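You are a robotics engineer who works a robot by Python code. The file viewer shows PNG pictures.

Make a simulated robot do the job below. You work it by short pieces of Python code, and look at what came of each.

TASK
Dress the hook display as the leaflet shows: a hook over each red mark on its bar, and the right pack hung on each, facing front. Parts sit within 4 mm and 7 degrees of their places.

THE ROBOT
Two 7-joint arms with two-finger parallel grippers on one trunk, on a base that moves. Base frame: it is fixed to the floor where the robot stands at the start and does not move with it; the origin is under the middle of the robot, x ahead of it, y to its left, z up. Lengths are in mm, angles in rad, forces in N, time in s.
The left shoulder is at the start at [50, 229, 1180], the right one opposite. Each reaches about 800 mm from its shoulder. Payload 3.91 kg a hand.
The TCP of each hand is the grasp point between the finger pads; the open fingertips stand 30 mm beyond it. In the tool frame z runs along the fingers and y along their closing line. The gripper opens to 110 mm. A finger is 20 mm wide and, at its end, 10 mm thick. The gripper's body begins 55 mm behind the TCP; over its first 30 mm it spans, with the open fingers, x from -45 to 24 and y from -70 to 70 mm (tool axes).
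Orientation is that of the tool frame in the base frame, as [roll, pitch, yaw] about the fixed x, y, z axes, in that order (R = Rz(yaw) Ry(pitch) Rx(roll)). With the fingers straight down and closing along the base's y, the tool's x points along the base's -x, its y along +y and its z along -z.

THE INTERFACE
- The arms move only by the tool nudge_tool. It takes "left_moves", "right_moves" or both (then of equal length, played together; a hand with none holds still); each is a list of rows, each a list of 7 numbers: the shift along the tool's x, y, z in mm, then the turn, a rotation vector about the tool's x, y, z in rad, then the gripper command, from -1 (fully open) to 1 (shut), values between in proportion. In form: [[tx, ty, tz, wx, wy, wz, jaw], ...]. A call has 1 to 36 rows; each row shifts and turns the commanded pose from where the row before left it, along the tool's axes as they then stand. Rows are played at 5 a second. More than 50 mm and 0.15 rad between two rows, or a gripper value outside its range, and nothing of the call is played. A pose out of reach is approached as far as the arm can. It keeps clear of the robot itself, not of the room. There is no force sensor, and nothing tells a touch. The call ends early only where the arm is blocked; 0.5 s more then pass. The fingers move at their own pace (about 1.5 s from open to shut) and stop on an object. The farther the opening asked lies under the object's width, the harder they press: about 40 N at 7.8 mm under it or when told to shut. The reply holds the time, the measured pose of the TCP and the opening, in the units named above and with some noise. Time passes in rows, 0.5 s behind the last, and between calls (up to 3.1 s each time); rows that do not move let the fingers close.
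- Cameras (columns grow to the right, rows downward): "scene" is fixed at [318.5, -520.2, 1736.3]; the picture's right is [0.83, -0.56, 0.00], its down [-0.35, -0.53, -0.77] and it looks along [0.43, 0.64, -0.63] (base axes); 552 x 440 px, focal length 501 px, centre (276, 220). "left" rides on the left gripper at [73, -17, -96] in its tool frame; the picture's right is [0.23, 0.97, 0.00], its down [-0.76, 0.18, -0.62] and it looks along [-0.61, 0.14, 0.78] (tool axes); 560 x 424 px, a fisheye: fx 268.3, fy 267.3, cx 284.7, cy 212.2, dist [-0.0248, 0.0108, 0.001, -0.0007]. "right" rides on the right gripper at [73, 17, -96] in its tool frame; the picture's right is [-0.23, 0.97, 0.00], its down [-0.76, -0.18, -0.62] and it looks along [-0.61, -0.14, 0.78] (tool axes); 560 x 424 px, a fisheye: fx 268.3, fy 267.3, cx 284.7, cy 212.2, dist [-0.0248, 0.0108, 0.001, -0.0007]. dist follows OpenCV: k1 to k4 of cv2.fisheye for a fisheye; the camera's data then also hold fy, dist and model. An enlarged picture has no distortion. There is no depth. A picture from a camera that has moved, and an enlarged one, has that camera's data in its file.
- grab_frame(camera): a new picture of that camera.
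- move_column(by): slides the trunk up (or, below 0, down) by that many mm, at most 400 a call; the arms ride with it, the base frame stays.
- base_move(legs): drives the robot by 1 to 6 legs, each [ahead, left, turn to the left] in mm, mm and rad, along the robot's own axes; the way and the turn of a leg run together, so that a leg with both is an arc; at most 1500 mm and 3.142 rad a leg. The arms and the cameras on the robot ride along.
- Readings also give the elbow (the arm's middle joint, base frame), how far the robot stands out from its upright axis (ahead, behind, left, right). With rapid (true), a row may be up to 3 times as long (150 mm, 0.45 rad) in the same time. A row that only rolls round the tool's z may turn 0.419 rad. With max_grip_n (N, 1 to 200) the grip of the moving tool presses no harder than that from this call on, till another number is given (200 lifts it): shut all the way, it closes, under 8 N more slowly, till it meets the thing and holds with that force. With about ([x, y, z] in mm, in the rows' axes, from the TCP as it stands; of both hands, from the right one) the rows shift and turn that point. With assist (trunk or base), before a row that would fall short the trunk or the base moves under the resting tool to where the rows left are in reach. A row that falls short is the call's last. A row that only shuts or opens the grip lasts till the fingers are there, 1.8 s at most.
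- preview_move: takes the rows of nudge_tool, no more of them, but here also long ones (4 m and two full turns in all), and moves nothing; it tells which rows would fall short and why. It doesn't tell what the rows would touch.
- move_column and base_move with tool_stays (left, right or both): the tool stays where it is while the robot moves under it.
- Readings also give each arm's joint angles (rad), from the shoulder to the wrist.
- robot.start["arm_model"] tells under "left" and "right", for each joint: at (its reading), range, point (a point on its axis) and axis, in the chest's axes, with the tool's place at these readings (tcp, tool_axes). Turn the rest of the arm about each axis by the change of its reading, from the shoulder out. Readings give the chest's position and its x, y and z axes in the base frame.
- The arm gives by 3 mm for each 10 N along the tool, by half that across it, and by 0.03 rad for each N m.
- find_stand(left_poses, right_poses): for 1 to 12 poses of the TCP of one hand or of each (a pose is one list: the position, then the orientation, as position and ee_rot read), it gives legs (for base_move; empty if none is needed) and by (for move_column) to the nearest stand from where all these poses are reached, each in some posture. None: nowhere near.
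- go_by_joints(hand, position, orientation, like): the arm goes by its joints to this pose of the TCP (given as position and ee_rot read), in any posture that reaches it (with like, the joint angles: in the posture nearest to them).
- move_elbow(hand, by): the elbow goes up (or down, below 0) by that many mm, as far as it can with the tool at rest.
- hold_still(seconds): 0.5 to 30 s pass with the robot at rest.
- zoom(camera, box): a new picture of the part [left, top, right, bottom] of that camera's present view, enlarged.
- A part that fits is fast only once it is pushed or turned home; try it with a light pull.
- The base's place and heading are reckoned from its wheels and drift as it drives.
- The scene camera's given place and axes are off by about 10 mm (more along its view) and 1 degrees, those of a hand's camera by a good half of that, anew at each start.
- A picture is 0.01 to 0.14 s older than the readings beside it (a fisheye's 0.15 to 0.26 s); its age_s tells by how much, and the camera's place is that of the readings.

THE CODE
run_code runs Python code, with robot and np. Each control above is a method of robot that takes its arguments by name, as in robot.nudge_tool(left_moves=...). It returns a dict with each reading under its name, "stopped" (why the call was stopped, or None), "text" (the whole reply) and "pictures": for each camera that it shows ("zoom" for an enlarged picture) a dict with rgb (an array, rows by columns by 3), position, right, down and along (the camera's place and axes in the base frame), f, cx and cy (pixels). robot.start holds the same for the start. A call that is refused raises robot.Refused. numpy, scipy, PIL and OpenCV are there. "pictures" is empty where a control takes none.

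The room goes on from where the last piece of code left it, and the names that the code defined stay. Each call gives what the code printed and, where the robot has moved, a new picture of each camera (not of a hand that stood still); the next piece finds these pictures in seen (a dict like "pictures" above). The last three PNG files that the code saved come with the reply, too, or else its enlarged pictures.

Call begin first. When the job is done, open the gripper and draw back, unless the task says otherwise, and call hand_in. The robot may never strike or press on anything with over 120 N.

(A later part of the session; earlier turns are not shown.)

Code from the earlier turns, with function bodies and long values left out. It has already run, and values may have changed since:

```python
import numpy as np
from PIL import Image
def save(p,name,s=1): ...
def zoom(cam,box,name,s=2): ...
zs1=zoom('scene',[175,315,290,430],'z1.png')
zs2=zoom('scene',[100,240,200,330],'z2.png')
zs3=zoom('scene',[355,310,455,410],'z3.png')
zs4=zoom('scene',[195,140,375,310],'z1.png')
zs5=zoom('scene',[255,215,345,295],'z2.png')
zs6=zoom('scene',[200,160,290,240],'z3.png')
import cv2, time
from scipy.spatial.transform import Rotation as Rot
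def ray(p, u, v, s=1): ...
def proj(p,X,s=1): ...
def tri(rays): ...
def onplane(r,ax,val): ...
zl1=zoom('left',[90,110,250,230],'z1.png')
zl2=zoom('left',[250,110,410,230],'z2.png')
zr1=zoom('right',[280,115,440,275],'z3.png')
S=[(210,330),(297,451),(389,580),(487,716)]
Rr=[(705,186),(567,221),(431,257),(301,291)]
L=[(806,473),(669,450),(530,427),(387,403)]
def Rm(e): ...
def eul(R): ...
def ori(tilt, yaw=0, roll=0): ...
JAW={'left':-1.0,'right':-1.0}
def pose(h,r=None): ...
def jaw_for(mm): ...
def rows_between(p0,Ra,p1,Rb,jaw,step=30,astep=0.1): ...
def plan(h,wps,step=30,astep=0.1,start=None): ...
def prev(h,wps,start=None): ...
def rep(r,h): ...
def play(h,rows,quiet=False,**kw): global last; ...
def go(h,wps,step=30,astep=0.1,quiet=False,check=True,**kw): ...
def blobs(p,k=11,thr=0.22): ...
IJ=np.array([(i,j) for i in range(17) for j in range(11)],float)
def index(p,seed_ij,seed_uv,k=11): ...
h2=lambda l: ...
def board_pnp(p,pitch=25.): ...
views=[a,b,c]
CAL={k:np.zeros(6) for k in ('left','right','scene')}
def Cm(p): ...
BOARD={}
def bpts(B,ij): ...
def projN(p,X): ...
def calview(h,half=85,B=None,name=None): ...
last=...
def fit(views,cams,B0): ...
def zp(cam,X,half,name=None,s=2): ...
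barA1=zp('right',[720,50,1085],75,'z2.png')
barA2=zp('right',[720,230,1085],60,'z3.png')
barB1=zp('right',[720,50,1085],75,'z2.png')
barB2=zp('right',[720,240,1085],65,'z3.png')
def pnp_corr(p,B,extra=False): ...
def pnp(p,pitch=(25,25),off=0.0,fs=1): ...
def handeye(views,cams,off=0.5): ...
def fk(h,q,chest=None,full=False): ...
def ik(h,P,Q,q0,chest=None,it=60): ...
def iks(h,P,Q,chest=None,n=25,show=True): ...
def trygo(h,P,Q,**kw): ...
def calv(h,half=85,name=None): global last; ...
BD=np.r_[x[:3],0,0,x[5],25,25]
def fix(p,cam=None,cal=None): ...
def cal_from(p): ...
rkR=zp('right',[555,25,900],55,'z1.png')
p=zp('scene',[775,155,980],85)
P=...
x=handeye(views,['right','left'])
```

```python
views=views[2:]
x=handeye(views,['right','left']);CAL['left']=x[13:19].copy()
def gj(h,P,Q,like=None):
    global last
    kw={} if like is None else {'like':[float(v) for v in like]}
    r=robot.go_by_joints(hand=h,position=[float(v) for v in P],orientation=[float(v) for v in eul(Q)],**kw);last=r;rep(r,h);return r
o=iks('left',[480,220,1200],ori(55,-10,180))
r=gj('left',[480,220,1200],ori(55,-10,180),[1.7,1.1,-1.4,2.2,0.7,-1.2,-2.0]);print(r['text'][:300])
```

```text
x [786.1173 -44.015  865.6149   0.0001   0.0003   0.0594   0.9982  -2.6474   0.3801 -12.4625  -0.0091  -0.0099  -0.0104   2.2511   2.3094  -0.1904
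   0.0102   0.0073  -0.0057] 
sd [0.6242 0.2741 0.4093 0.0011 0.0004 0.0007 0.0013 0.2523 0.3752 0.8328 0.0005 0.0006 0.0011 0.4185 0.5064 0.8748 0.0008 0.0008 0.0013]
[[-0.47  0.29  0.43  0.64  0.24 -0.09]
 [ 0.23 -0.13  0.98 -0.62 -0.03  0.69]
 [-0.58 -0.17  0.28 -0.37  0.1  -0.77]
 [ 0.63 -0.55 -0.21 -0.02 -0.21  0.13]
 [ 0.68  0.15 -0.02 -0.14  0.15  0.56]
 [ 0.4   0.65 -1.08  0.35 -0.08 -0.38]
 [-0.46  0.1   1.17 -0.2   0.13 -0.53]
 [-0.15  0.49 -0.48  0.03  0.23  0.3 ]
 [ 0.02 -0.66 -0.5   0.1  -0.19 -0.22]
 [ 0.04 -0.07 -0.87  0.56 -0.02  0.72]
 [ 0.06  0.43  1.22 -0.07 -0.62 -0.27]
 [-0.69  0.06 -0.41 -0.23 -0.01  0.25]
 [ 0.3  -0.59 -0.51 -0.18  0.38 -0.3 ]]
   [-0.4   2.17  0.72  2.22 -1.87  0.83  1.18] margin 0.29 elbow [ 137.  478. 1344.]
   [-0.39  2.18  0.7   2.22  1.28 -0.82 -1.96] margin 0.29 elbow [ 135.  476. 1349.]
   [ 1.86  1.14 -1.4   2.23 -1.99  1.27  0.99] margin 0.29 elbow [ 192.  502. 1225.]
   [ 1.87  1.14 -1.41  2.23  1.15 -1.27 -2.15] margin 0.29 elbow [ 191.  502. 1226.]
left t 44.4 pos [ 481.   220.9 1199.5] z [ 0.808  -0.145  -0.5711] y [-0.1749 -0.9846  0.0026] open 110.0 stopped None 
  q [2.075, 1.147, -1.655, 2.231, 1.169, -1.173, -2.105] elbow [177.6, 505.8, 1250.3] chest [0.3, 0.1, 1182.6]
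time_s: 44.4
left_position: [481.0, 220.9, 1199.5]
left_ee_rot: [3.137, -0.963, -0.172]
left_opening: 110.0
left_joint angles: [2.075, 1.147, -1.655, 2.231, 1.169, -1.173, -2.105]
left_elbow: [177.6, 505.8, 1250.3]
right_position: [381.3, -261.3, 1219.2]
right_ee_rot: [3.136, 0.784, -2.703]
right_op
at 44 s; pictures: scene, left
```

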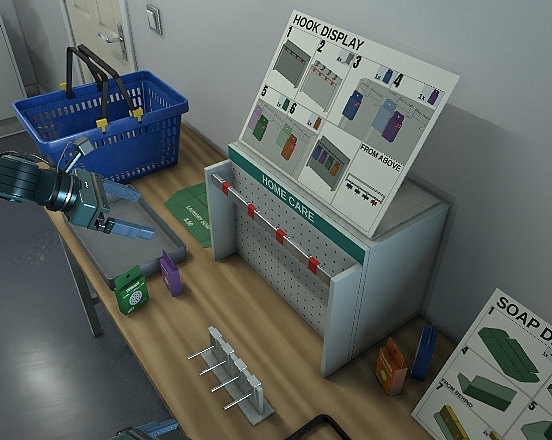

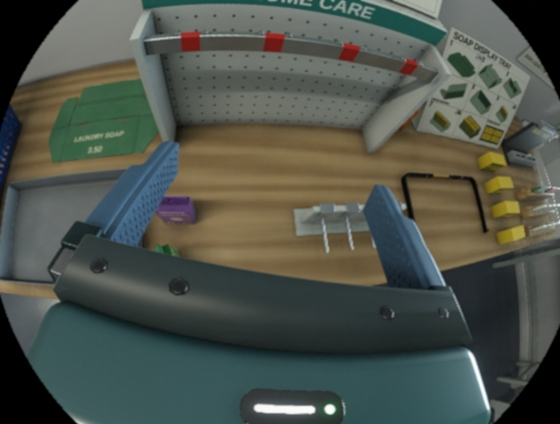

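```python
def calview(h,half=85,B=None,name=None):
    B=BD
    p=zp(h,bpts(B,np.array([[8,4.]]))[0] if np.ndim(half)==0 else half[1],half if np.ndim(half)==0 else half[0],name);p['cam']=h
    locate(p);return p
def locate(p,k=None,verbose=True):
    q=fix(p);X=bpts(BD,IJ);P=projN(q,X)
    inb=(P>3).all(1)&(P<np.array(p['rgb'].shape[1::-1])-3).all(1)
    if inb.sum()<12: print('  too few');return False
    pitch=np.median((p['f']*25/((X-q['position'])@q['along']))[inb])
    k=k or int(max(9,pitch*0.3))//2*2+1
    Bl=blobs(p,k)
    D=(Bl[None]-P[inb][:,None]).reshape(-1,2);D=D[np.linalg.norm(D,axis=1)<0.3*pitch]
    tol=max(2,pitch*0.05)
    cnt=(np.linalg.norm(D[:,None]-D[None],axis=2)<tol).sum(1);sh=D[cnt.argmax()]
    ok=inb&(np.linalg.norm((P+sh)[:,None]-Bl[None],axis=2).min(1)<tol*1.3)
    n,res=index(p,IJ[ok],(P+sh)[ok],k)
    if verbose: print('  view',p['cam'],'n',n,'res %.2f'%res,'shift mm',sh/pitch*25,'cal diff',cal_from(p)-CAL[p['cam']])
    return True
def settle(s=0.5):
    global last
    last=robot.hold_still(seconds=s)
for P,Q in [([600,270,1090],ori(65,3,180)),([610,120,1060],ori(70,3,180)),([560,20,1040],ori(75,-10,170)),([520,120,1000],ori(80,10,190))]:
    if trygo('left',P,Q):
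        settle();views.append(calview('left',85,name='z1.png'))
x=handeye(views,['right','left'])
```

```text
left t 46.1 pos [ 598.8  268.3 1088.9] z [ 0.9028  0.047  -0.4276] y [ 0.0512 -0.9987 -0.0015] open 110.0 stopped None 
  q [1.751, 1.014, -1.822, 1.934, 0.508, -0.965, -1.733] elbow [227.5, 481.1, 1205.4] chest [0.1, 0.8, 1178.2]
  err [-1.2 -1.7 -1.1] [ 0.0013  0.0055 -0.0011]
  view left n 88 res 0.07 shift mm [0.2268 1.5864] cal diff [-0.0057 -1.407  -0.7944  0.0005 -0.001  -0.0004]
left t 48.2 pos [ 610.9  119.1 1062.6] z [ 0.9389  0.0538 -0.3399] y [ 0.0575 -0.9983  0.0009] open 110.0 stopped None 
  q [1.621, 0.579, -1.801, 1.831, 0.29, -1.255, -1.459] elbow [317.2, 383.0, 1188.1] chest [0.6, 1.3, 1177.8]
  err [ 0.9 -0.9  2.6] [-0.0008 -0.0023  0.0052]
  view left n 74 res 0.03 shift mm [-1.3262  2.8414] cal diff [ 1.376  -1.8194 -1.7052  0.0009  0.0009 -0.0001]
left t 50.0 pos [ 560.3   20.6 1038.1] z [ 0.9524 -0.1671 -0.2551] y [-0.1279 -0.9782  0.1634] open 110.0 stopped None 
  q [1.506, 0.431, -1.806, 1.909, 0.061, -1.283, -1.236] elbow [340.6, 340.4, 1153.8] chest [-0.6, 0.9, 1180.8]
  err [ 0.3  0.6 -1.9] [ 0.0039 -0.0046 -0.0004]
  view left n 86 res 0.05 shift mm [-0.4873  0.9952] cal diff [ 0.7916 -0.8364 -1.5587 -0.0009  0.0008  0.0008]
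left t 52.1 pos [ 520.1  119.8 1000.8] z [ 0.9695  0.1659 -0.1805] y [ 0.1353 -0.976  -0.1704] open 110.0 stopped None 
  q [1.473, 0.527, -1.979, 2.056, -0.063, -1.689, -1.354] elbow [325.5, 369.3, 1143.3] chest [-0.5, 0.6, 1180.8]
  err [ 0.1 -0.2  0.8] [-0.0016  0.0068 -0.005 ]
  view left n 96 res 0.03 shift mm [0.2544 2.8617] cal diff [ 0.2246 -1.9454 -1.678  -0.0004 -0.0014  0.0003]
x [786.0538 -44.3063 865.3203  -0.0017   0.0002   0.0603   0.9988  -2.8917   0.5839 -12.6718  -0.0092  -0.0091  -0.0123   2.8769   1.5237  -0.7617
   0.0101   0.0077  -0.0077] 
sd [0.5525 0.2101 0.3386 0.0008 0.0003 0.0005 0.0009 0.2268 0.3295 0.7062 0.0005 0.0006 0.0009 0.2138 0.3561 0.6712 0.0005 0.0006 0.0009]
[[-0.24  0.23  0.83  0.61  0.1  -0.19]
 [ 0.33 -0.16  1.42 -0.6   0.16  0.75]
 [-0.53 -0.18  0.38 -0.43  0.25 -0.9 ]
 [ 0.74 -0.41 -0.   -0.08 -0.25 -0.01]
 [ 0.79  0.3   0.28 -0.21  0.2   0.42]
 [ 0.51  0.65 -0.7   0.36 -0.1  -0.32]
 [-0.44  0.08  1.34 -0.06 -0.08 -0.38]
 [-0.14  0.43 -0.52  0.08  0.21  0.42]
 [ 0.22 -0.66 -0.45  0.17 -0.44 -0.19]
 [ 0.06  0.41 -1.19  0.5   0.06  0.48]
 [-0.07  0.34  1.04 -0.09 -0.6  -0.35]
 [-0.73 -0.85 -0.37 -0.14 -0.08  0.34]
 [ 0.12 -0.56 -0.6  -0.14  0.39 -0.25]
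 [-0.25 -0.51  0.68 -0.12  0.1  -0.32]
 [-0.49  0.75 -1.02  0.38  0.46  0.05]
 [ 0.27  0.33 -0.28  0.16  0.05  0.46]
 [-0.15 -0.21 -0.85 -0.44 -0.37 -0.36]]
at 53 s; pictures: scene, left, z1.png
```

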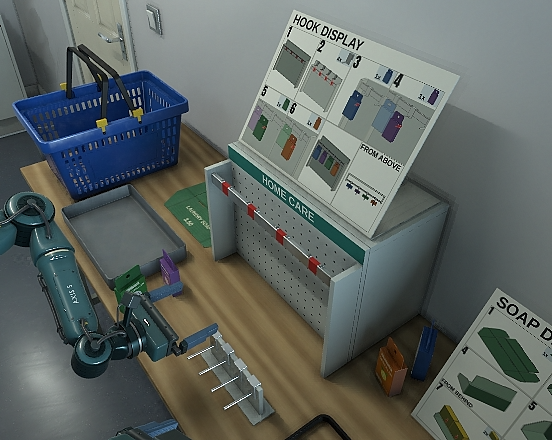

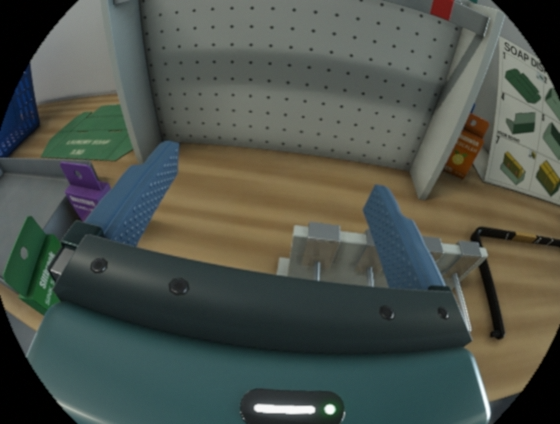

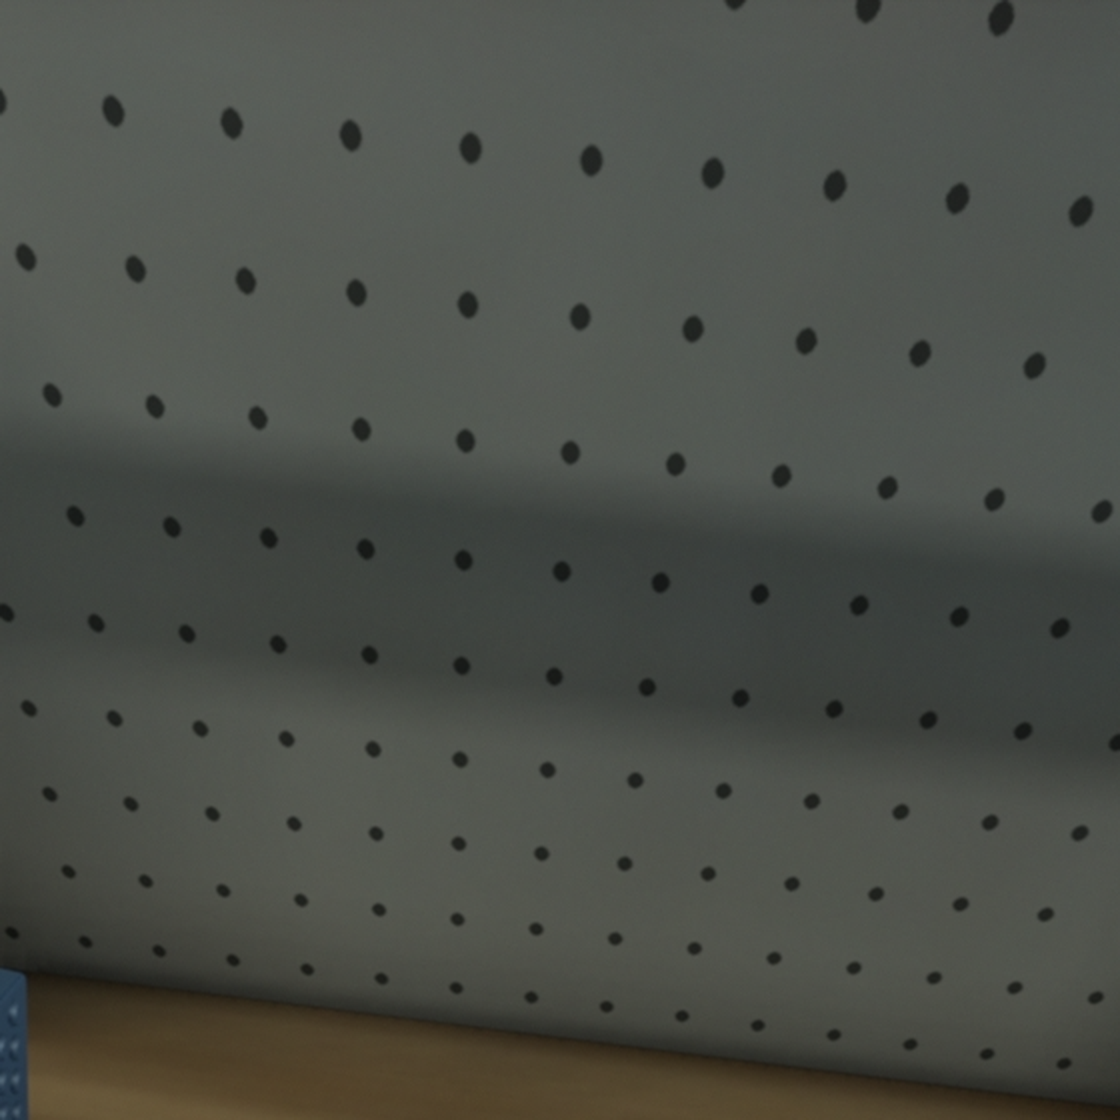

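```python
CAL['right']=x[7:13].copy();CAL['left']=x[13:19].copy();BD=np.r_[x[:3],0,0,x[5],25,25]
BD[2]=865.4
sv=[p for p in views if p['cam']=='scene'];CAL['scene']=np.mean([cal_from(p) for p in sv],0)
RB=Rot.from_rotvec(BD[3:6]).as_matrix();YAW=np.degrees(BD[5])
def toD(X): return (np.array(X)-np.r_[BD[:2],0])@RB
def toW(X): return np.array(X,float)@RB.T+np.r_[BD[:2],0]
def F(p):
    if 'own' in p: return fix(p,cam='x',cal={'x':p['own']})
    return fix(p)
def own(p):
    if locate(p): p['own']=cal_from(p)
def T(*obs,s=2):
    X,r=tri([ray(F(p),u,v,s) for p,u,v in obs]);return toD(X),r
for p in (barA1,barA2,barB1,barB2,rkR): own(p)
print('marks: bottom-left, bottom-right, top-left, top-right (front face)')
print('m4',T((barA1,744,515),(barB1,691,619),(zs5,643,586)),T((barA1,889,480),(barB1,833,633),(zs5,730,665)))
print('m3',T((barA1,139,667),(barB1,76,553),(zs5,289,270)),T((barA1,272,634),(barB1,213,567),(zs5,366,340)))
print('m2',T((barA2,714,566),(barB2,799,653),(zs6,581,597)),T((barA2,839,535),(barB2,935,666),(zs6,650,658)))
print('m1',T((barA2,190,698),(barB2,220,590),(zs6,305,347)),T((barA2,304,669),(barB2,350,603),(zs6,367,403)))
print('m3 top front',T((barA1,88,515),(barB1,90,408),(zs5,291,172)),T((barA1,231,478),(barB1,238,422),(zs5,370,238)))
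print('m3 top back',T((barA1,93,500),(barB1,93,381),(zs5,331,149)))
print('m4 top back',T((barA1,719,335),(barB1,749,446),(zs5,691,460)))
print('ridge m3 left apex front',T((barA1,47,488),(barB1,55,368),(zs5,280,129)),'right',T((barA1,255,435),(barB1,276,390),(zs5,396,227)))
Rr2=[(795,495),(659,482),(516,469),(364,455)]
for i in range(4): print('tip',i+1,T((zs1,*S[i]),(zr1,*Rr[i]),(zl1,*L[i]),(rkR,*Rr2[i])))
for i,(s_,r_) in enumerate(zip([(408,235),(498,350),(593,472),(694,601)],[(632,661),(511,655),(384,649),(249,641)])): print('root',i+1,T((zs1,*s_),(rkR,*r_)))
print('H4 top front right',T((zs1,720,558),(zr1,308,479),(rkR,235,739)))
print('H4 top front left',T((zs1,662,488),(zr1,374,462),(rkR,307,741)))
print('H4 top back right',T((zs1,768,524),(zr1,314,513),(rkR,215,780)))
print('H4 bottom front right',T((zs1,722,648),(zr1,293,427),(rkR,211,620)))
print('H1 top front right',T((zs1,425,188),(rkR,623,752)))
print('H1 top front left',T((zs1,377,126),(rkR,686,754)))
print('base FL',T((zs1,308,300),(zr1,749,207),(rkR,722,474)),'FR',T((zs1,716,848),(zr1,221,342),(rkR,143,421)))
```

```text
view right n 53 res 0.05 shift mm [-0.7094 -0.4096] cal diff [ 0.6521  0.6285 -1.2142  0.001  -0.0009  0.0022]
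  view right n 37 res 0.07 shift mm [-0.1371  0.6332] cal diff [ 0.0365  0.5213 -1.2768  0.0005  0.0003  0.003 ]
  view right n 48 res 0.03 shift mm [-1.4694  0.4459] cal diff [ 1.0178 -0.0246 -1.7813  0.0001 -0.0012 -0.0003]
  view right n 45 res 0.05 shift mm [0.0592 0.714 ] cal diff [ 0.7465 -0.1707 -1.7608 -0.0004 -0.0006  0.0003]
  view right n 48 res 0.04 shift mm [-0.9789 -0.0026] cal diff [ 0.2019  0.589  -1.1263  0.0001  0.0003  0.0011]
marks: bottom-left, bottom-right, top-left, top-right (front face)
m4 (array([ -55.0679,   61.1894, 1096.2329]), [0.08, 0.17, 0.16]) (array([ -54.8578,   38.5441, 1096.0192]), [0.1, 0.16, 0.07])
m3 (array([ -55.1266,  161.2362, 1096.2487]), [0.03, 0.18, 0.21]) (array([ -55.0312,  138.4588, 1096.1266]), [0.06, 0.04, 0.03])
m2 (array([ -55.267 ,  261.2921, 1096.2275]), [0.16, 0.09, 0.21]) (array([ -54.9381,  238.6564, 1096.0937]), [0.08, 0.1, 0.05])
m1 (array([ -54.4373,  361.9709, 1095.9402]), [0.16, 0.31, 0.44]) (array([ -54.5848,  338.8795, 1096.0091]), [0.18, 0.19, 0.06])
m3 top front (array([ -55.0614,  161.0668, 1120.1264]), [0.08, 0.39, 0.35]) (array([ -54.6016,  138.3333, 1120.0678]), [0.31, 0.44, 0.22])
m3 top back (array([ -45.9378,  161.4914, 1120.183 ]), [0.1, 0.13, 0.04])
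m4 top back (array([ -46.2081,   61.1176, 1120.3736]), [0.23, 0.06, 0.21])
ridge m3 left apex front (array([ -53.1898,  166.7321, 1124.9334]), [0.47, 0.43, 0.15]) right (array([ -52.6869,  133.4351, 1124.6779]), [0.53, 0.35, 0.22])
tip 1 (array([-280.4571,  147.6564,  910.222 ]), [0.91, 0.73, 1.19, 1.04])
tip 2 (array([-280.4553,  102.78  ,  910.0438]), [0.79, 0.51, 1.37, 1.07])
tip 3 (array([-280.3156,   57.7476,  909.8898]), [0.96, 0.62, 1.49, 1.14])
tip 4 (array([-280.2091,   12.7864,  909.7717]), [0.92, 0.56, 1.54, 1.21])
root 1 (array([-222.5442,  147.193 ,  904.1748]), [0.19, 0.19])
root 2 (array([-222.6091,  102.0755,  904.4254]), [0.29, 0.29])
root 3 (array([-222.8359,   56.789 ,  904.9248]), [0.39, 0.39])
root 4 (array([-222.5289,   11.8446,  904.3361]), [0.21, 0.21])
H4 top front right (array([-221.2651,    1.2438,  936.1574]), [0.71, 0.62, 0.37])
H4 top front left (array([-221.7628,   24.9118,  936.3196]), [0.55, 0.54, 0.06])
H4 top back right (array([-207.5346,    1.0119,  937.8153]), [0.56, 0.61, 0.59])
H4 bottom front right (array([-221.7024,    0.6636,  898.114 ]), [0.5, 1.15, 0.83])
H1 top front right (array([-222.3273,  135.1655,  936.7636]), [0.46, 0.46])
H1 top front left (array([-221.702 ,  160.1488,  936.0485]), [0.17, 0.17])
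base FL (array([-238.6305,  180.7165,  851.7135]), [0.18, 0.48, 0.3]) FR (array([-238.6981,  -19.4274,  851.6135]), [0.38, 0.27, 0.36])
at 53 s; pictures: none, as the robot has not moved
```

```python
for P,Q in [([555,-140,970],ori(52,85,0)),([640,-130,1130],ori(52,70,0)),([555,-200,1100],ori(52,85,0))]:
    print(P);iks('right',P,Q)
print(prev('right',[([520,-200,1120],ori(52,80,0)),([555,-140,970],ori(52,85,0))])['text'])
```

```text
[555, -140, 970]
   [ 1.38  0.77 -1.57  1.33 -0.8   0.96  1.87] margin 0.99 elbow [ 281. -430. 1137.]
   [ 1.08  0.72 -1.06  1.33 -1.17  1.16  2.02] margin 0.84 elbow [ 271. -418. 1074.]
   [ 0.9   0.6  -0.72  1.33  1.72 -1.34 -1.07] margin 0.67 elbow [ 266. -393. 1030.]
   [ 1.84 -0.35  2.37  1.33  1.77  1.62  0.74] margin 0.05 elbow [ 338. -134. 1245.]
[640, -130, 1130]
   [ 1.71  0.6  -1.61  1.07 -0.81  1.03  2.22] margin 0.78 elbow [ 313. -388. 1218.]
   [ 1.34  0.49 -0.82  1.07  1.69 -1.34 -0.76] margin 0.66 elbow [ 326. -360. 1131.]
   [ 2.   -0.35  2.22  1.07  1.86  1.59  1.31] margin 0.05 elbow [ 324. -136. 1294.]
[555, -200, 1100]
   [ 1.62  0.88 -1.53  1.31 -0.75  1.23  1.97] margin 0.78 elbow [ 262. -455. 1192.]
   [ 1.2   0.76 -0.81  1.31  1.95 -1.49 -0.99] margin 0.52 elbow [ 273. -431. 1109.]
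   [ 2.09 -0.23  2.34  1.31  1.56  1.77  0.85] margin 0.17 elbow [ 322. -172. 1320.]
   [ 2.07 -0.25  2.3   1.31 -1.54 -1.8  -2.29] margin 0.15 elbow [ 323. -167. 1314.]
   [-0.98  2.45  0.63  1.31  0.02  1.07  1.52] margin 0.12 elbow [ 263. -417. 1305.]
right hand would fall short: row 1, 2, 3, 4, 5 (row 1: joint 7 at its end (1 is at the shoulder); short by 9.0 mm and 0.052 rad; another posture of the arm reaches the last pose; with assist the robot looks for a place from which the rows are in reach)
at 53 s; pictures: scene
```

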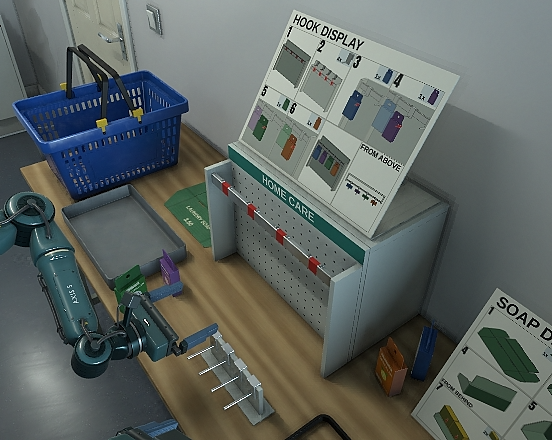

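```python
r=gj('right',[470,-220,1200],ori(52,75,0),[1.9,1.0,-1.6,1.6,-0.8,1.2,1.97])
go('right',[([555,-190,1080],ori(52,82,0)),([555,-140,965],ori(52,82,0))]);settle()
sideR=zp('right',toW([-240,12,910]),60,'z1.png')
```

```text
right t 58.8 pos [ 470.3 -220.3 1201.1] z [ 0.207   0.7613 -0.6145] y [-0.9649  0.2626  0.0004] open 110.0 stopped None 
  q [1.957, 1.168, -1.62, 1.726, -0.764, 1.161, 2.375] elbow [179.4, -503.4, 1230.5] chest [-0.9, -0.6, 1180.1]
right t 61.4 pos [ 555.7 -140.5  964.4] z [ 0.1084  0.7808 -0.6153] y [-0.9903  0.1387  0.0016] open 110.0 stopped None 
  q [1.431, 0.789, -1.667, 1.37, -0.757, 0.871, 1.888] elbow [279.2, -434.5, 1142.1] chest [-0.9, -0.6, 1180.1]
  err [ 0.7 -0.5 -0.6] [0.0006 0.0015 0.0005]
at 62 s; pictures: scene, right, z1.png
```

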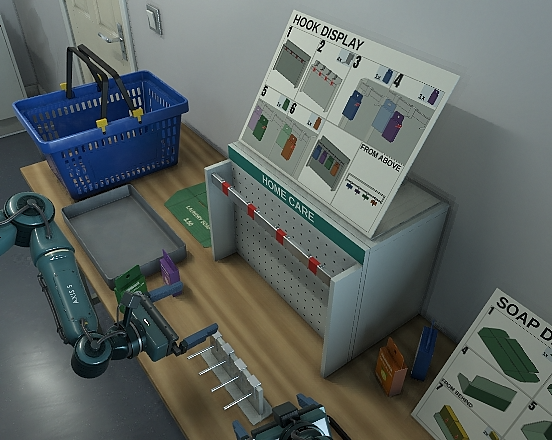

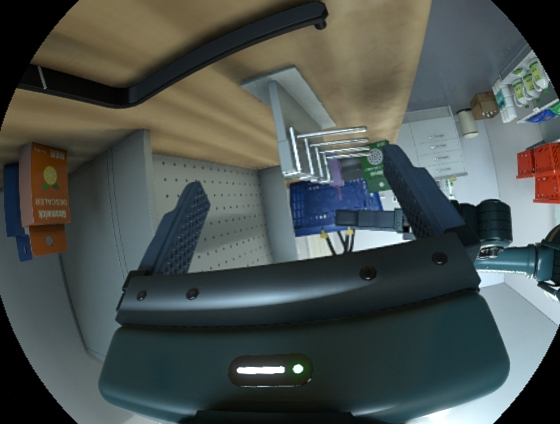

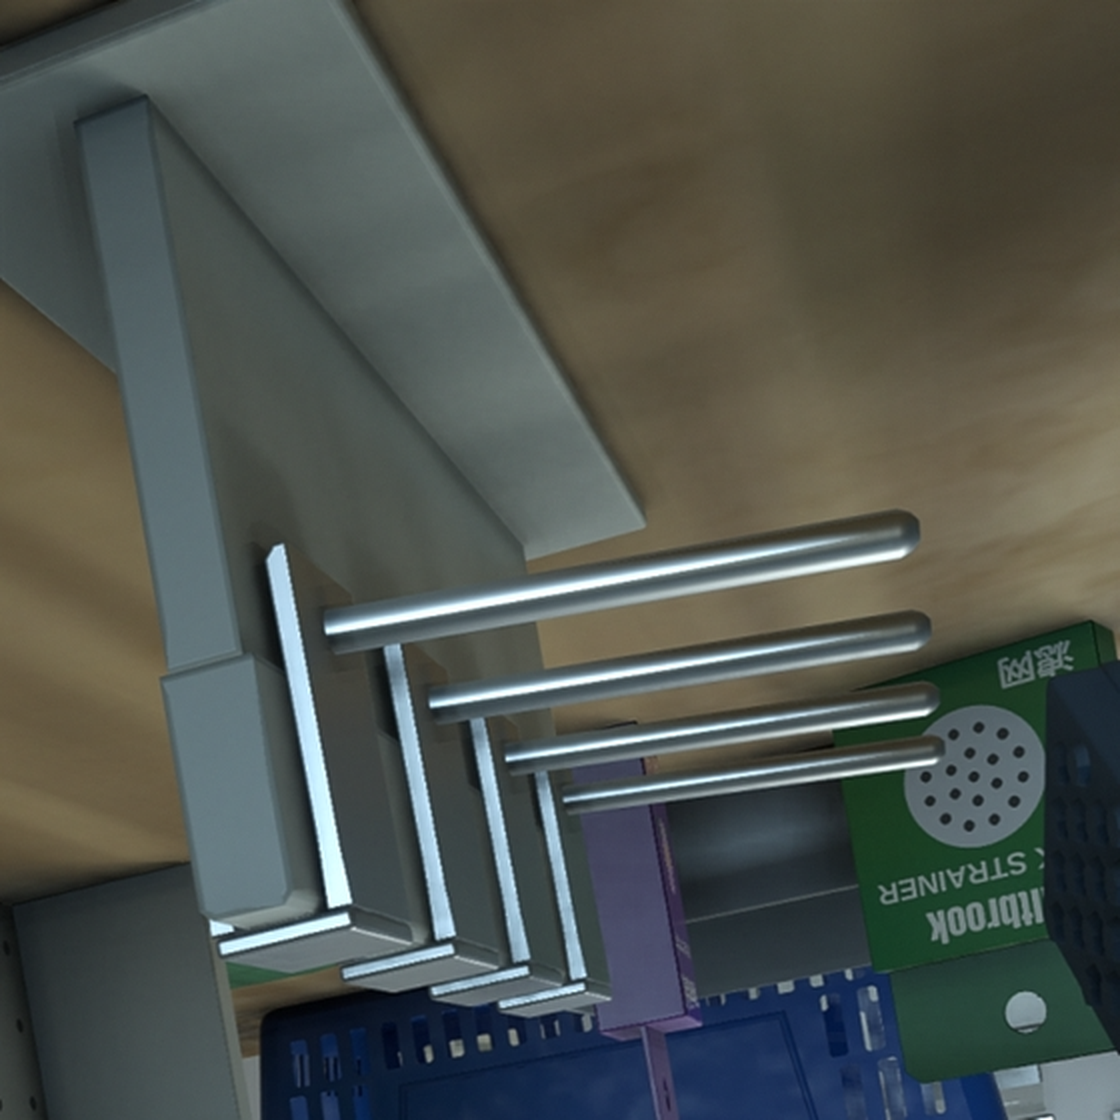

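```python
from PIL import ImageDraw
def ortho(p,plane,val,r1,r2,name=None,sc_=None,grid=10,marks=(),gain=1.0):
    # plane 'y': horizontal axis x_D, vertical z ; 'x': horizontal -y_D, vertical z ; 'z': horizontal -y_D, vertical x_D
    q=F(p);sc_=sc_ or min(1000/(r1[1]-r1[0]),900/(r2[1]-r2[0]))
    W=int((r1[1]-r1[0])*sc_);H=int((r2[1]-r2[0])*sc_)
    sg=1 if plane=='y' else -1
    a=(r1[0] if sg>0 else r1[1])+sg*(np.arange(W)+.5)/sc_;b=r2[1]-(np.arange(H)+.5)/sc_
    A,Bb=np.meshgrid(a,b);V=np.full_like(A,val)
    X={'y':np.stack([A,V,Bb],-1),'x':np.stack([V,A,Bb],-1),'z':np.stack([Bb,A,V],-1)}[plane].reshape(-1,3)
    uv=projN(q,toW(X)).astype(np.float32).reshape(H,W,2)
    im=cv2.remap(np.asarray(p['rgb']).astype(np.uint8),uv[...,0],uv[...,1],cv2.INTER_CUBIC)
    im=np.clip(im.astype(float)*gain,0,255).astype(np.uint8)
    I=Image.fromarray(im);d=ImageDraw.Draw(I,'RGBA')
    px=lambda v:(v-r1[0])*sc_ if sg>0 else (r1[1]-v)*sc_
    py=lambda v:(r2[1]-v)*sc_
    if grid:
        for v in np.arange(np.ceil(r1[0]/grid)*grid,r1[1],grid): d.line([px(v),0,px(v),H],fill=(255,255,0,70));d.text((px(v)+2,2),'%g'%v,fill=(255,255,0,255))
        for v in np.arange(np.ceil(r2[0]/grid)*grid,r2[1],grid): d.line([0,py(v),W,py(v)],fill=(255,255,0,70));d.text((2,py(v)+2),'%g'%v,fill=(255,255,0,255))
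    for m in marks:
        d.line([px(m[0])-6,py(m[1]),px(m[0])+6,py(m[1])],fill=(255,0,255,255));d.line([px(m[0]),py(m[1])-6,px(m[0]),py(m[1])+6],fill=(255,0,255,255))
    if name: I.save(name)
    return I
ortho(sideR,'y',12.3,(-295,-195),(885,950),'z1.png')
go('right',[([600,-140,965],ori(52,85,0))]);settle()
sideR2=zp('right',toW([-215,0,918]),35)
ortho(sideR2,'y',0.3,(-240,-190),(890,945),'z2.png',grid=5)
print(toD(F(sideR2)['position']))
```

```text
right t 62.7 pos [ 597.4 -138.5  965.2] z [ 0.0636  0.7869 -0.6137] y [-0.9966  0.0823  0.0022] open 110.0 stopped None 
  q [1.415, 0.623, -1.618, 1.051, -0.703, 1.054, 1.752] elbow [308.9, -392.1, 1138.8] chest [-0.9, -0.7, 1180.1]
  err [-2.6  1.5  0.2] [0.0026 0.002  0.0049]
[-227.9326 -212.1556  967.5023]
at 63 s; pictures: scene, right, z1.png, z2.png
```

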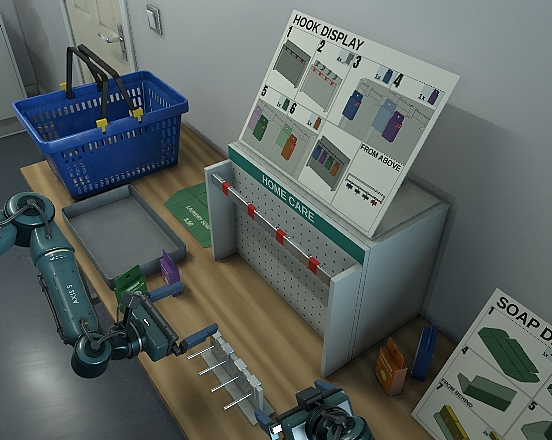

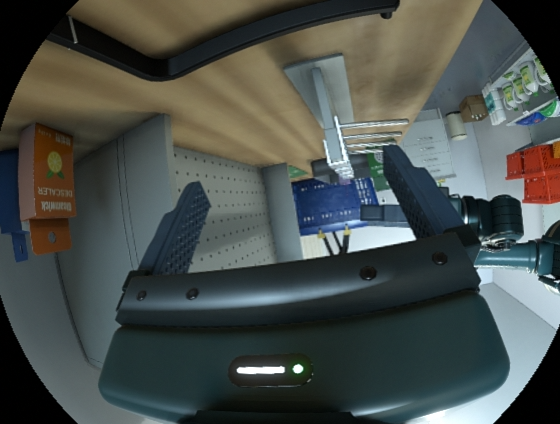

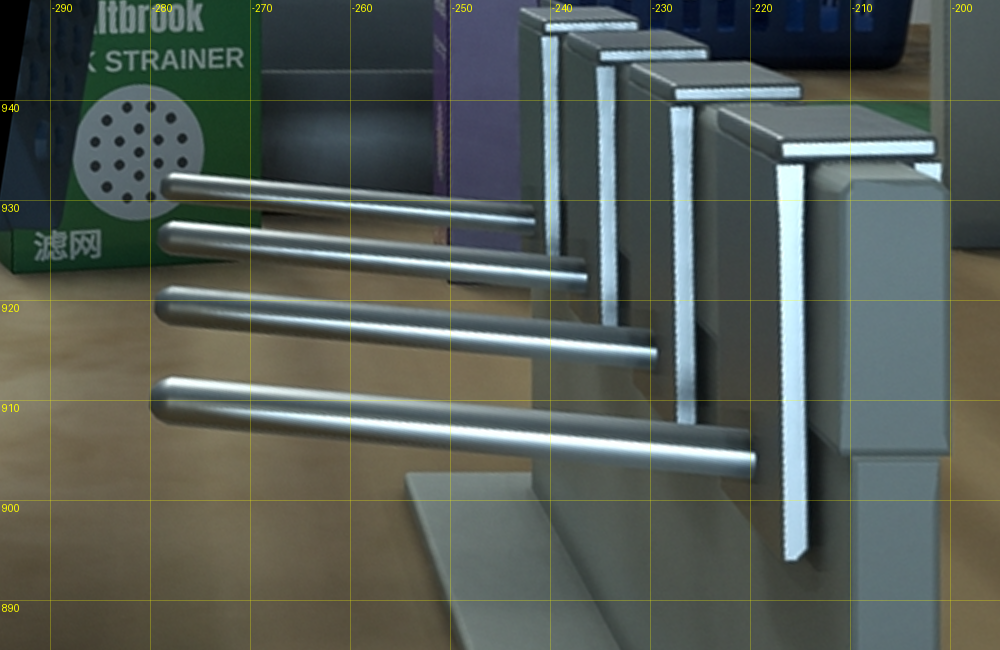

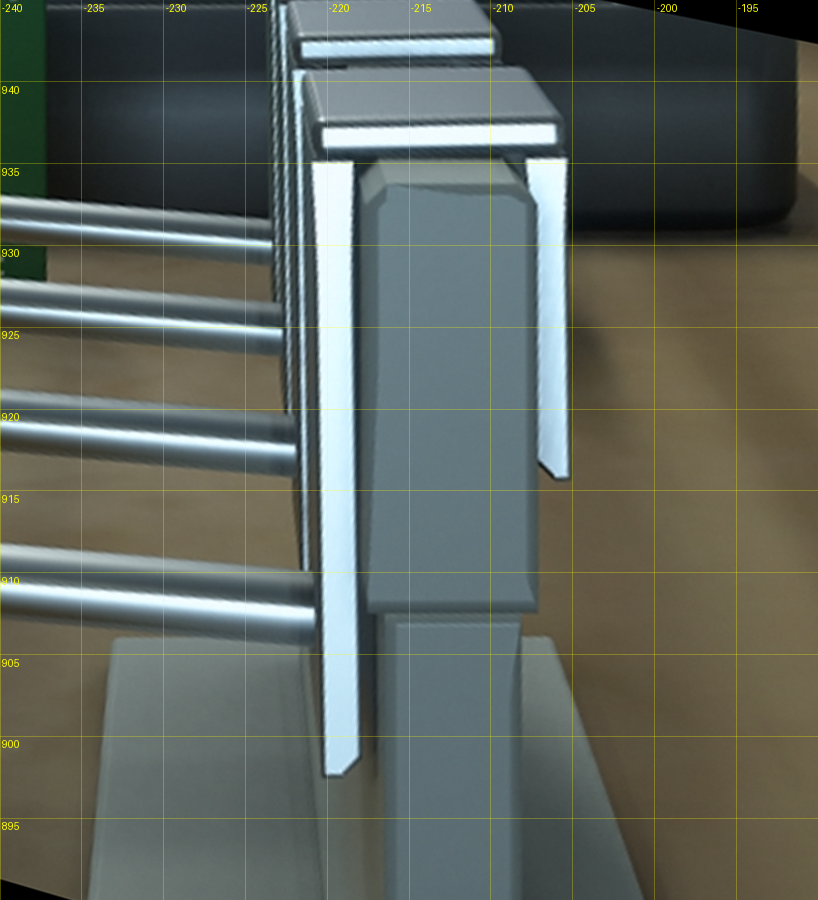

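```python
MOUNT={}
for h in ('left','right'):
    vs=[p for p in views if p['cam']==h]
    t=np.mean([p['Rt'].T@(p['position']-p['tcp']) for p in vs],0)
    R=Rot.from_matrix([p['Rt'].T@Cm(p) for p in vs]).mean().as_matrix()
    print(h,t,R.round(4).tolist(),np.std([p['Rt'].T@(p['position']-p['tcp']) for p in vs],0));MOUNT[h]=(t,R)
Mr=np.array([[-0.2272,-0.7600,-0.6088],[0.9738,-0.1777,-0.1420],[0,-0.6252,0.7805]])
Sy=np.diag([1,-1,1.]);Sx=np.diag([-1,1,1.])
Rmean=Rot.from_matrix([MOUNT['right'][1],Sy@MOUNT['left'][1]@Sx]).mean().as_matrix();print(Rmean)
MOUNT={'right':(np.array([73,17,-96.]),Rmean),'left':(np.array([73,-17,-96.]),Sy@Rmean@Sx)}
def tool_of(p):
    h=p['cam'];q=F(p);x=CAL[h]
    C=Cm(q)@Rot.from_rotvec(x[3:]).as_matrix().T;pos=q['position']-C@x[:3]
    R=C@MOUNT[h][1].T;return pos-R@MOUNT[h][0],R
def tool(h,board=None):
    if board is None:
        p=dict(robot.grab_frame(camera=h)['pictures'][h]);p['cam']=h
    else:
        p=zp(h,toW(board),70);own(p)
    return tool_of(p)
def oD(tilt,yaw=0,roll=180): return ori(tilt,YAW+yaw,roll)
def mv(h,wpsD,step=25,astep=0.1,board=None,start=None,check=True,st=0.5,**kw):
    # waypoints in display frame; starts from the camera-derived tool pose
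    s=start or tool(h,board);wps=[(toW(q),Q) for q,Q in wpsD]
    if check:
        t=prev(h,wps,s)['text']
        if not t.startswith('every row is in reach'):
            print('PREVIEW',t);raise RuntimeError('not in reach')
    r=play(h,plan(h,wps,step,astep,s),True,**kw)
    if r['stopped']: rep(r,h);raise RuntimeError('stopped')
    if st: settle(st)
    p,R=tool(h);Q=wps[-1][1]
    print(h,'t',last['time_s'],'D',toD(p).round(1),'err',(toD(p)-wpsD[-1][0]).round(1),'rot deg',None if Q is None else np.degrees(Rot.from_matrix(R@Q.T).as_rotvec()).round(2),'open',last[h+'_opening'],'q',np.round(last[h+'_joint angles'],2),'elbow',np.round(last[h+'_elbow']))
    return p,R
def grip(h,mm=None,jaw=None,n=1,**kw):
    JAW[h]=jaw if jaw is not None else jaw_for(mm)
    r=play(h,[[0,0,0,0,0,0,JAW[h]]]*n,True,**kw);print(h,'opening',r[h+'_opening'],r['stopped']);return r
grip('left',24)
QH=oD(60)
mv('left',[([-300,147.3,975],QH),([-291,147.3,931],QH)])
pl=zp('left',toW([-250,147,910]),70,'z1.png')
pr=zp('right',toW([-270,147,920]),40);ortho(pr,'y',147.3,(-330,-200),(870,970),'z2.png')
```

```text
left [ 72.8466 -17.1783 -95.1088] [[0.2278, -0.7618, -0.6065], [0.9737, 0.1778, 0.1425], [-0.0007, -0.623, 0.7822]] [1.3853 0.5632 1.0016]
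right [ 72.8533  17.6739 -95.6162] [[-0.2274, -0.7616, -0.6069], [0.9738, -0.1778, -0.1418], [0.0001, -0.6232, 0.7821]] [0.9208 0.714  0.813 ]
[[-0.2276 -0.7617 -0.6067]
 [ 0.9738 -0.1778 -0.1421]
 [ 0.0004 -0.6231  0.7821]]
left opening 23.7 None
left t 66.6 D [-291.6  148.3  931.2] err [-0.6  1.   0.2] rot deg [ 0.02 -0.26  0.05] open 23.7 q [ 1.36  0.51 -1.89  2.07  0.16 -1.55 -1.27] elbow [ 323.  364. 1115.]
at 67 s; pictures: scene, left, z1.png, z2.png
```

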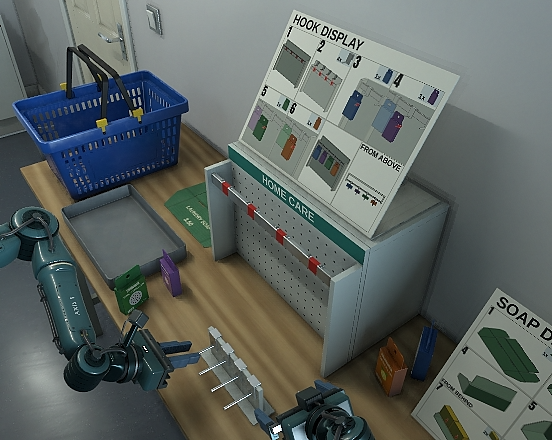

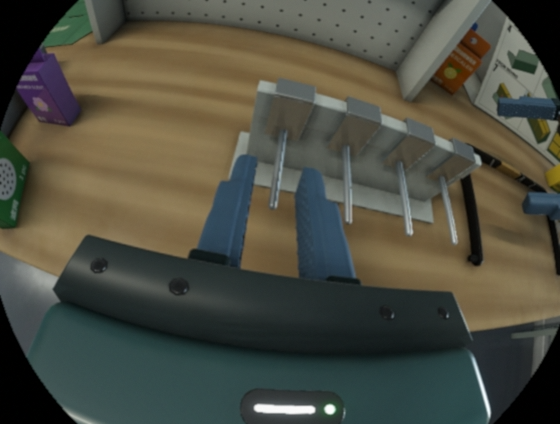

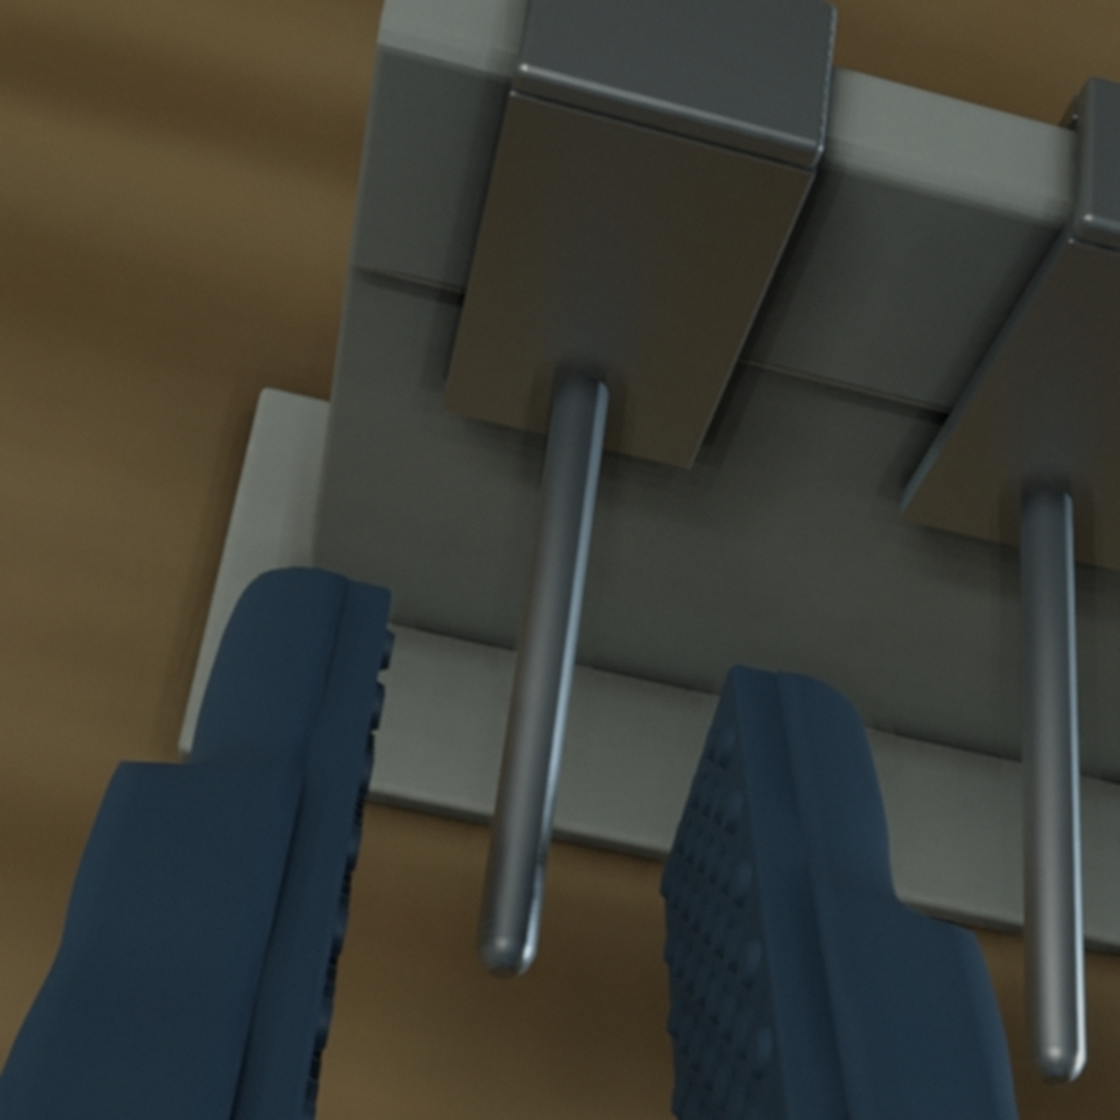

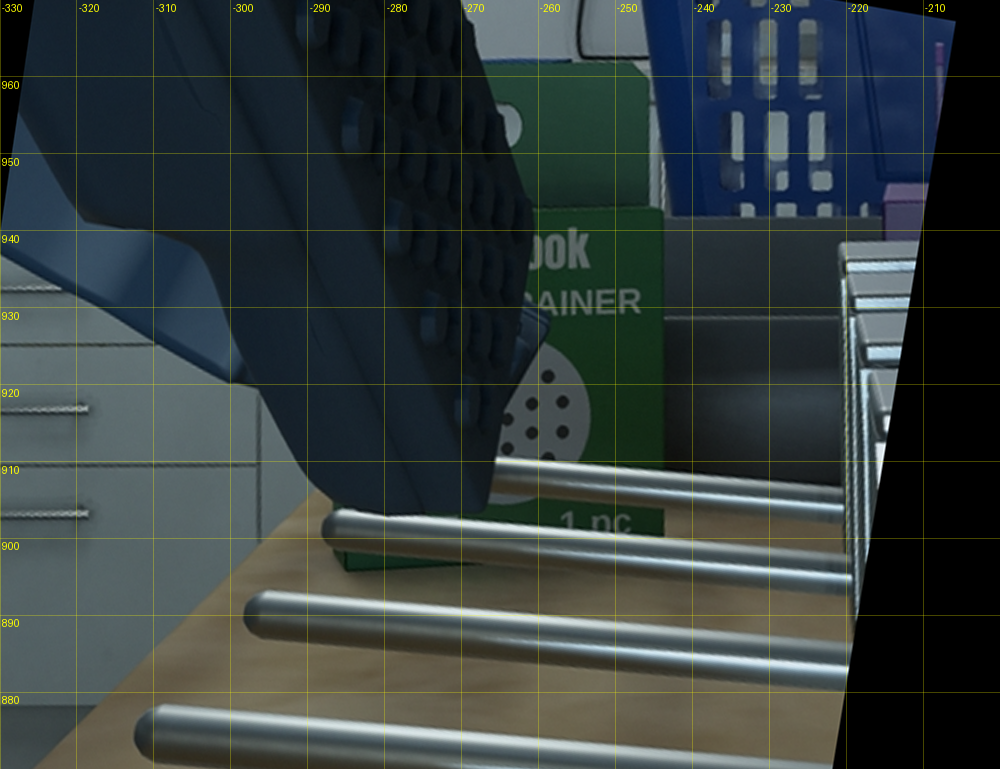

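```python
def inTool(p,u,v,ax,val,s=2):
    t,R=tool_of(p);o,d=ray(F(p),u,v,s);return onplane((R.T@(o-t),R.T@d),ax,val)
def inD(p,u,v,ax,val,s=2):
    o,d=ray(F(p),u,v,s);return onplane((toD(o),d@RB),ax,val)
print(inTool(pl,390,590,0,10),inTool(pl,735,667,0,10))
print('tip',inD(pl,508,950,2,910),'root',inD(pl,581,392,2,905))
print('plate',inD(pl,513,92,0,-221),inD(pl,812,170,0,-221),inD(pl,446,412,0,-221),inD(pl,692,466,0,-221))
go('right',[([590,-140,975],ori(52,100,0))])
mv('left',[([-256,147.3,911],QH)],step=10)
pl=zp('left',toW([-245,147,910]),75,'z1.png')
pr=zp('right',toW([-250,147,920]),35);ortho(pr,'y',147.3,(-310,-190),(870,970),'z2.png')
```

```text
[ 10.     -12.9783  27.4979] [10.     12.4429 27.357 ]
tip [-281.1457  147.3999  910.    ] root [-223.8383  147.6978  905.    ]
plate [-221.      159.2007  932.8608] [-221.      135.3321  932.9016] [-221.      158.956   894.4886] [-221.      135.018   895.0728]
right t 67.7 pos [ 590.6 -141.   974.1] z [-0.1347  0.7767 -0.6153] y [-0.9852 -0.1717 -0.001 ] open 110.0 stopped None 
  q [1.426, 0.503, -1.59, 0.815, -0.679, 1.368, 1.536] elbow [325.5, -357.8, 1139.5] chest [-0.4, -0.4, 1177.3]
  err [ 0.6 -1.  -0.9] [ 0.0006 -0.0009 -0.002 ]
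left t 69.7 D [-256.5  147.4  910.4] err [-0.5  0.1 -0.6] rot deg [-0.03 -0.15  0.17] open 23.7 q [ 1.34  0.49 -1.89  1.92  0.14 -1.42 -1.28] elbow [ 322.  358. 1107.]
at 70 s; pictures: scene, right, left, z1.png, z2.png
```

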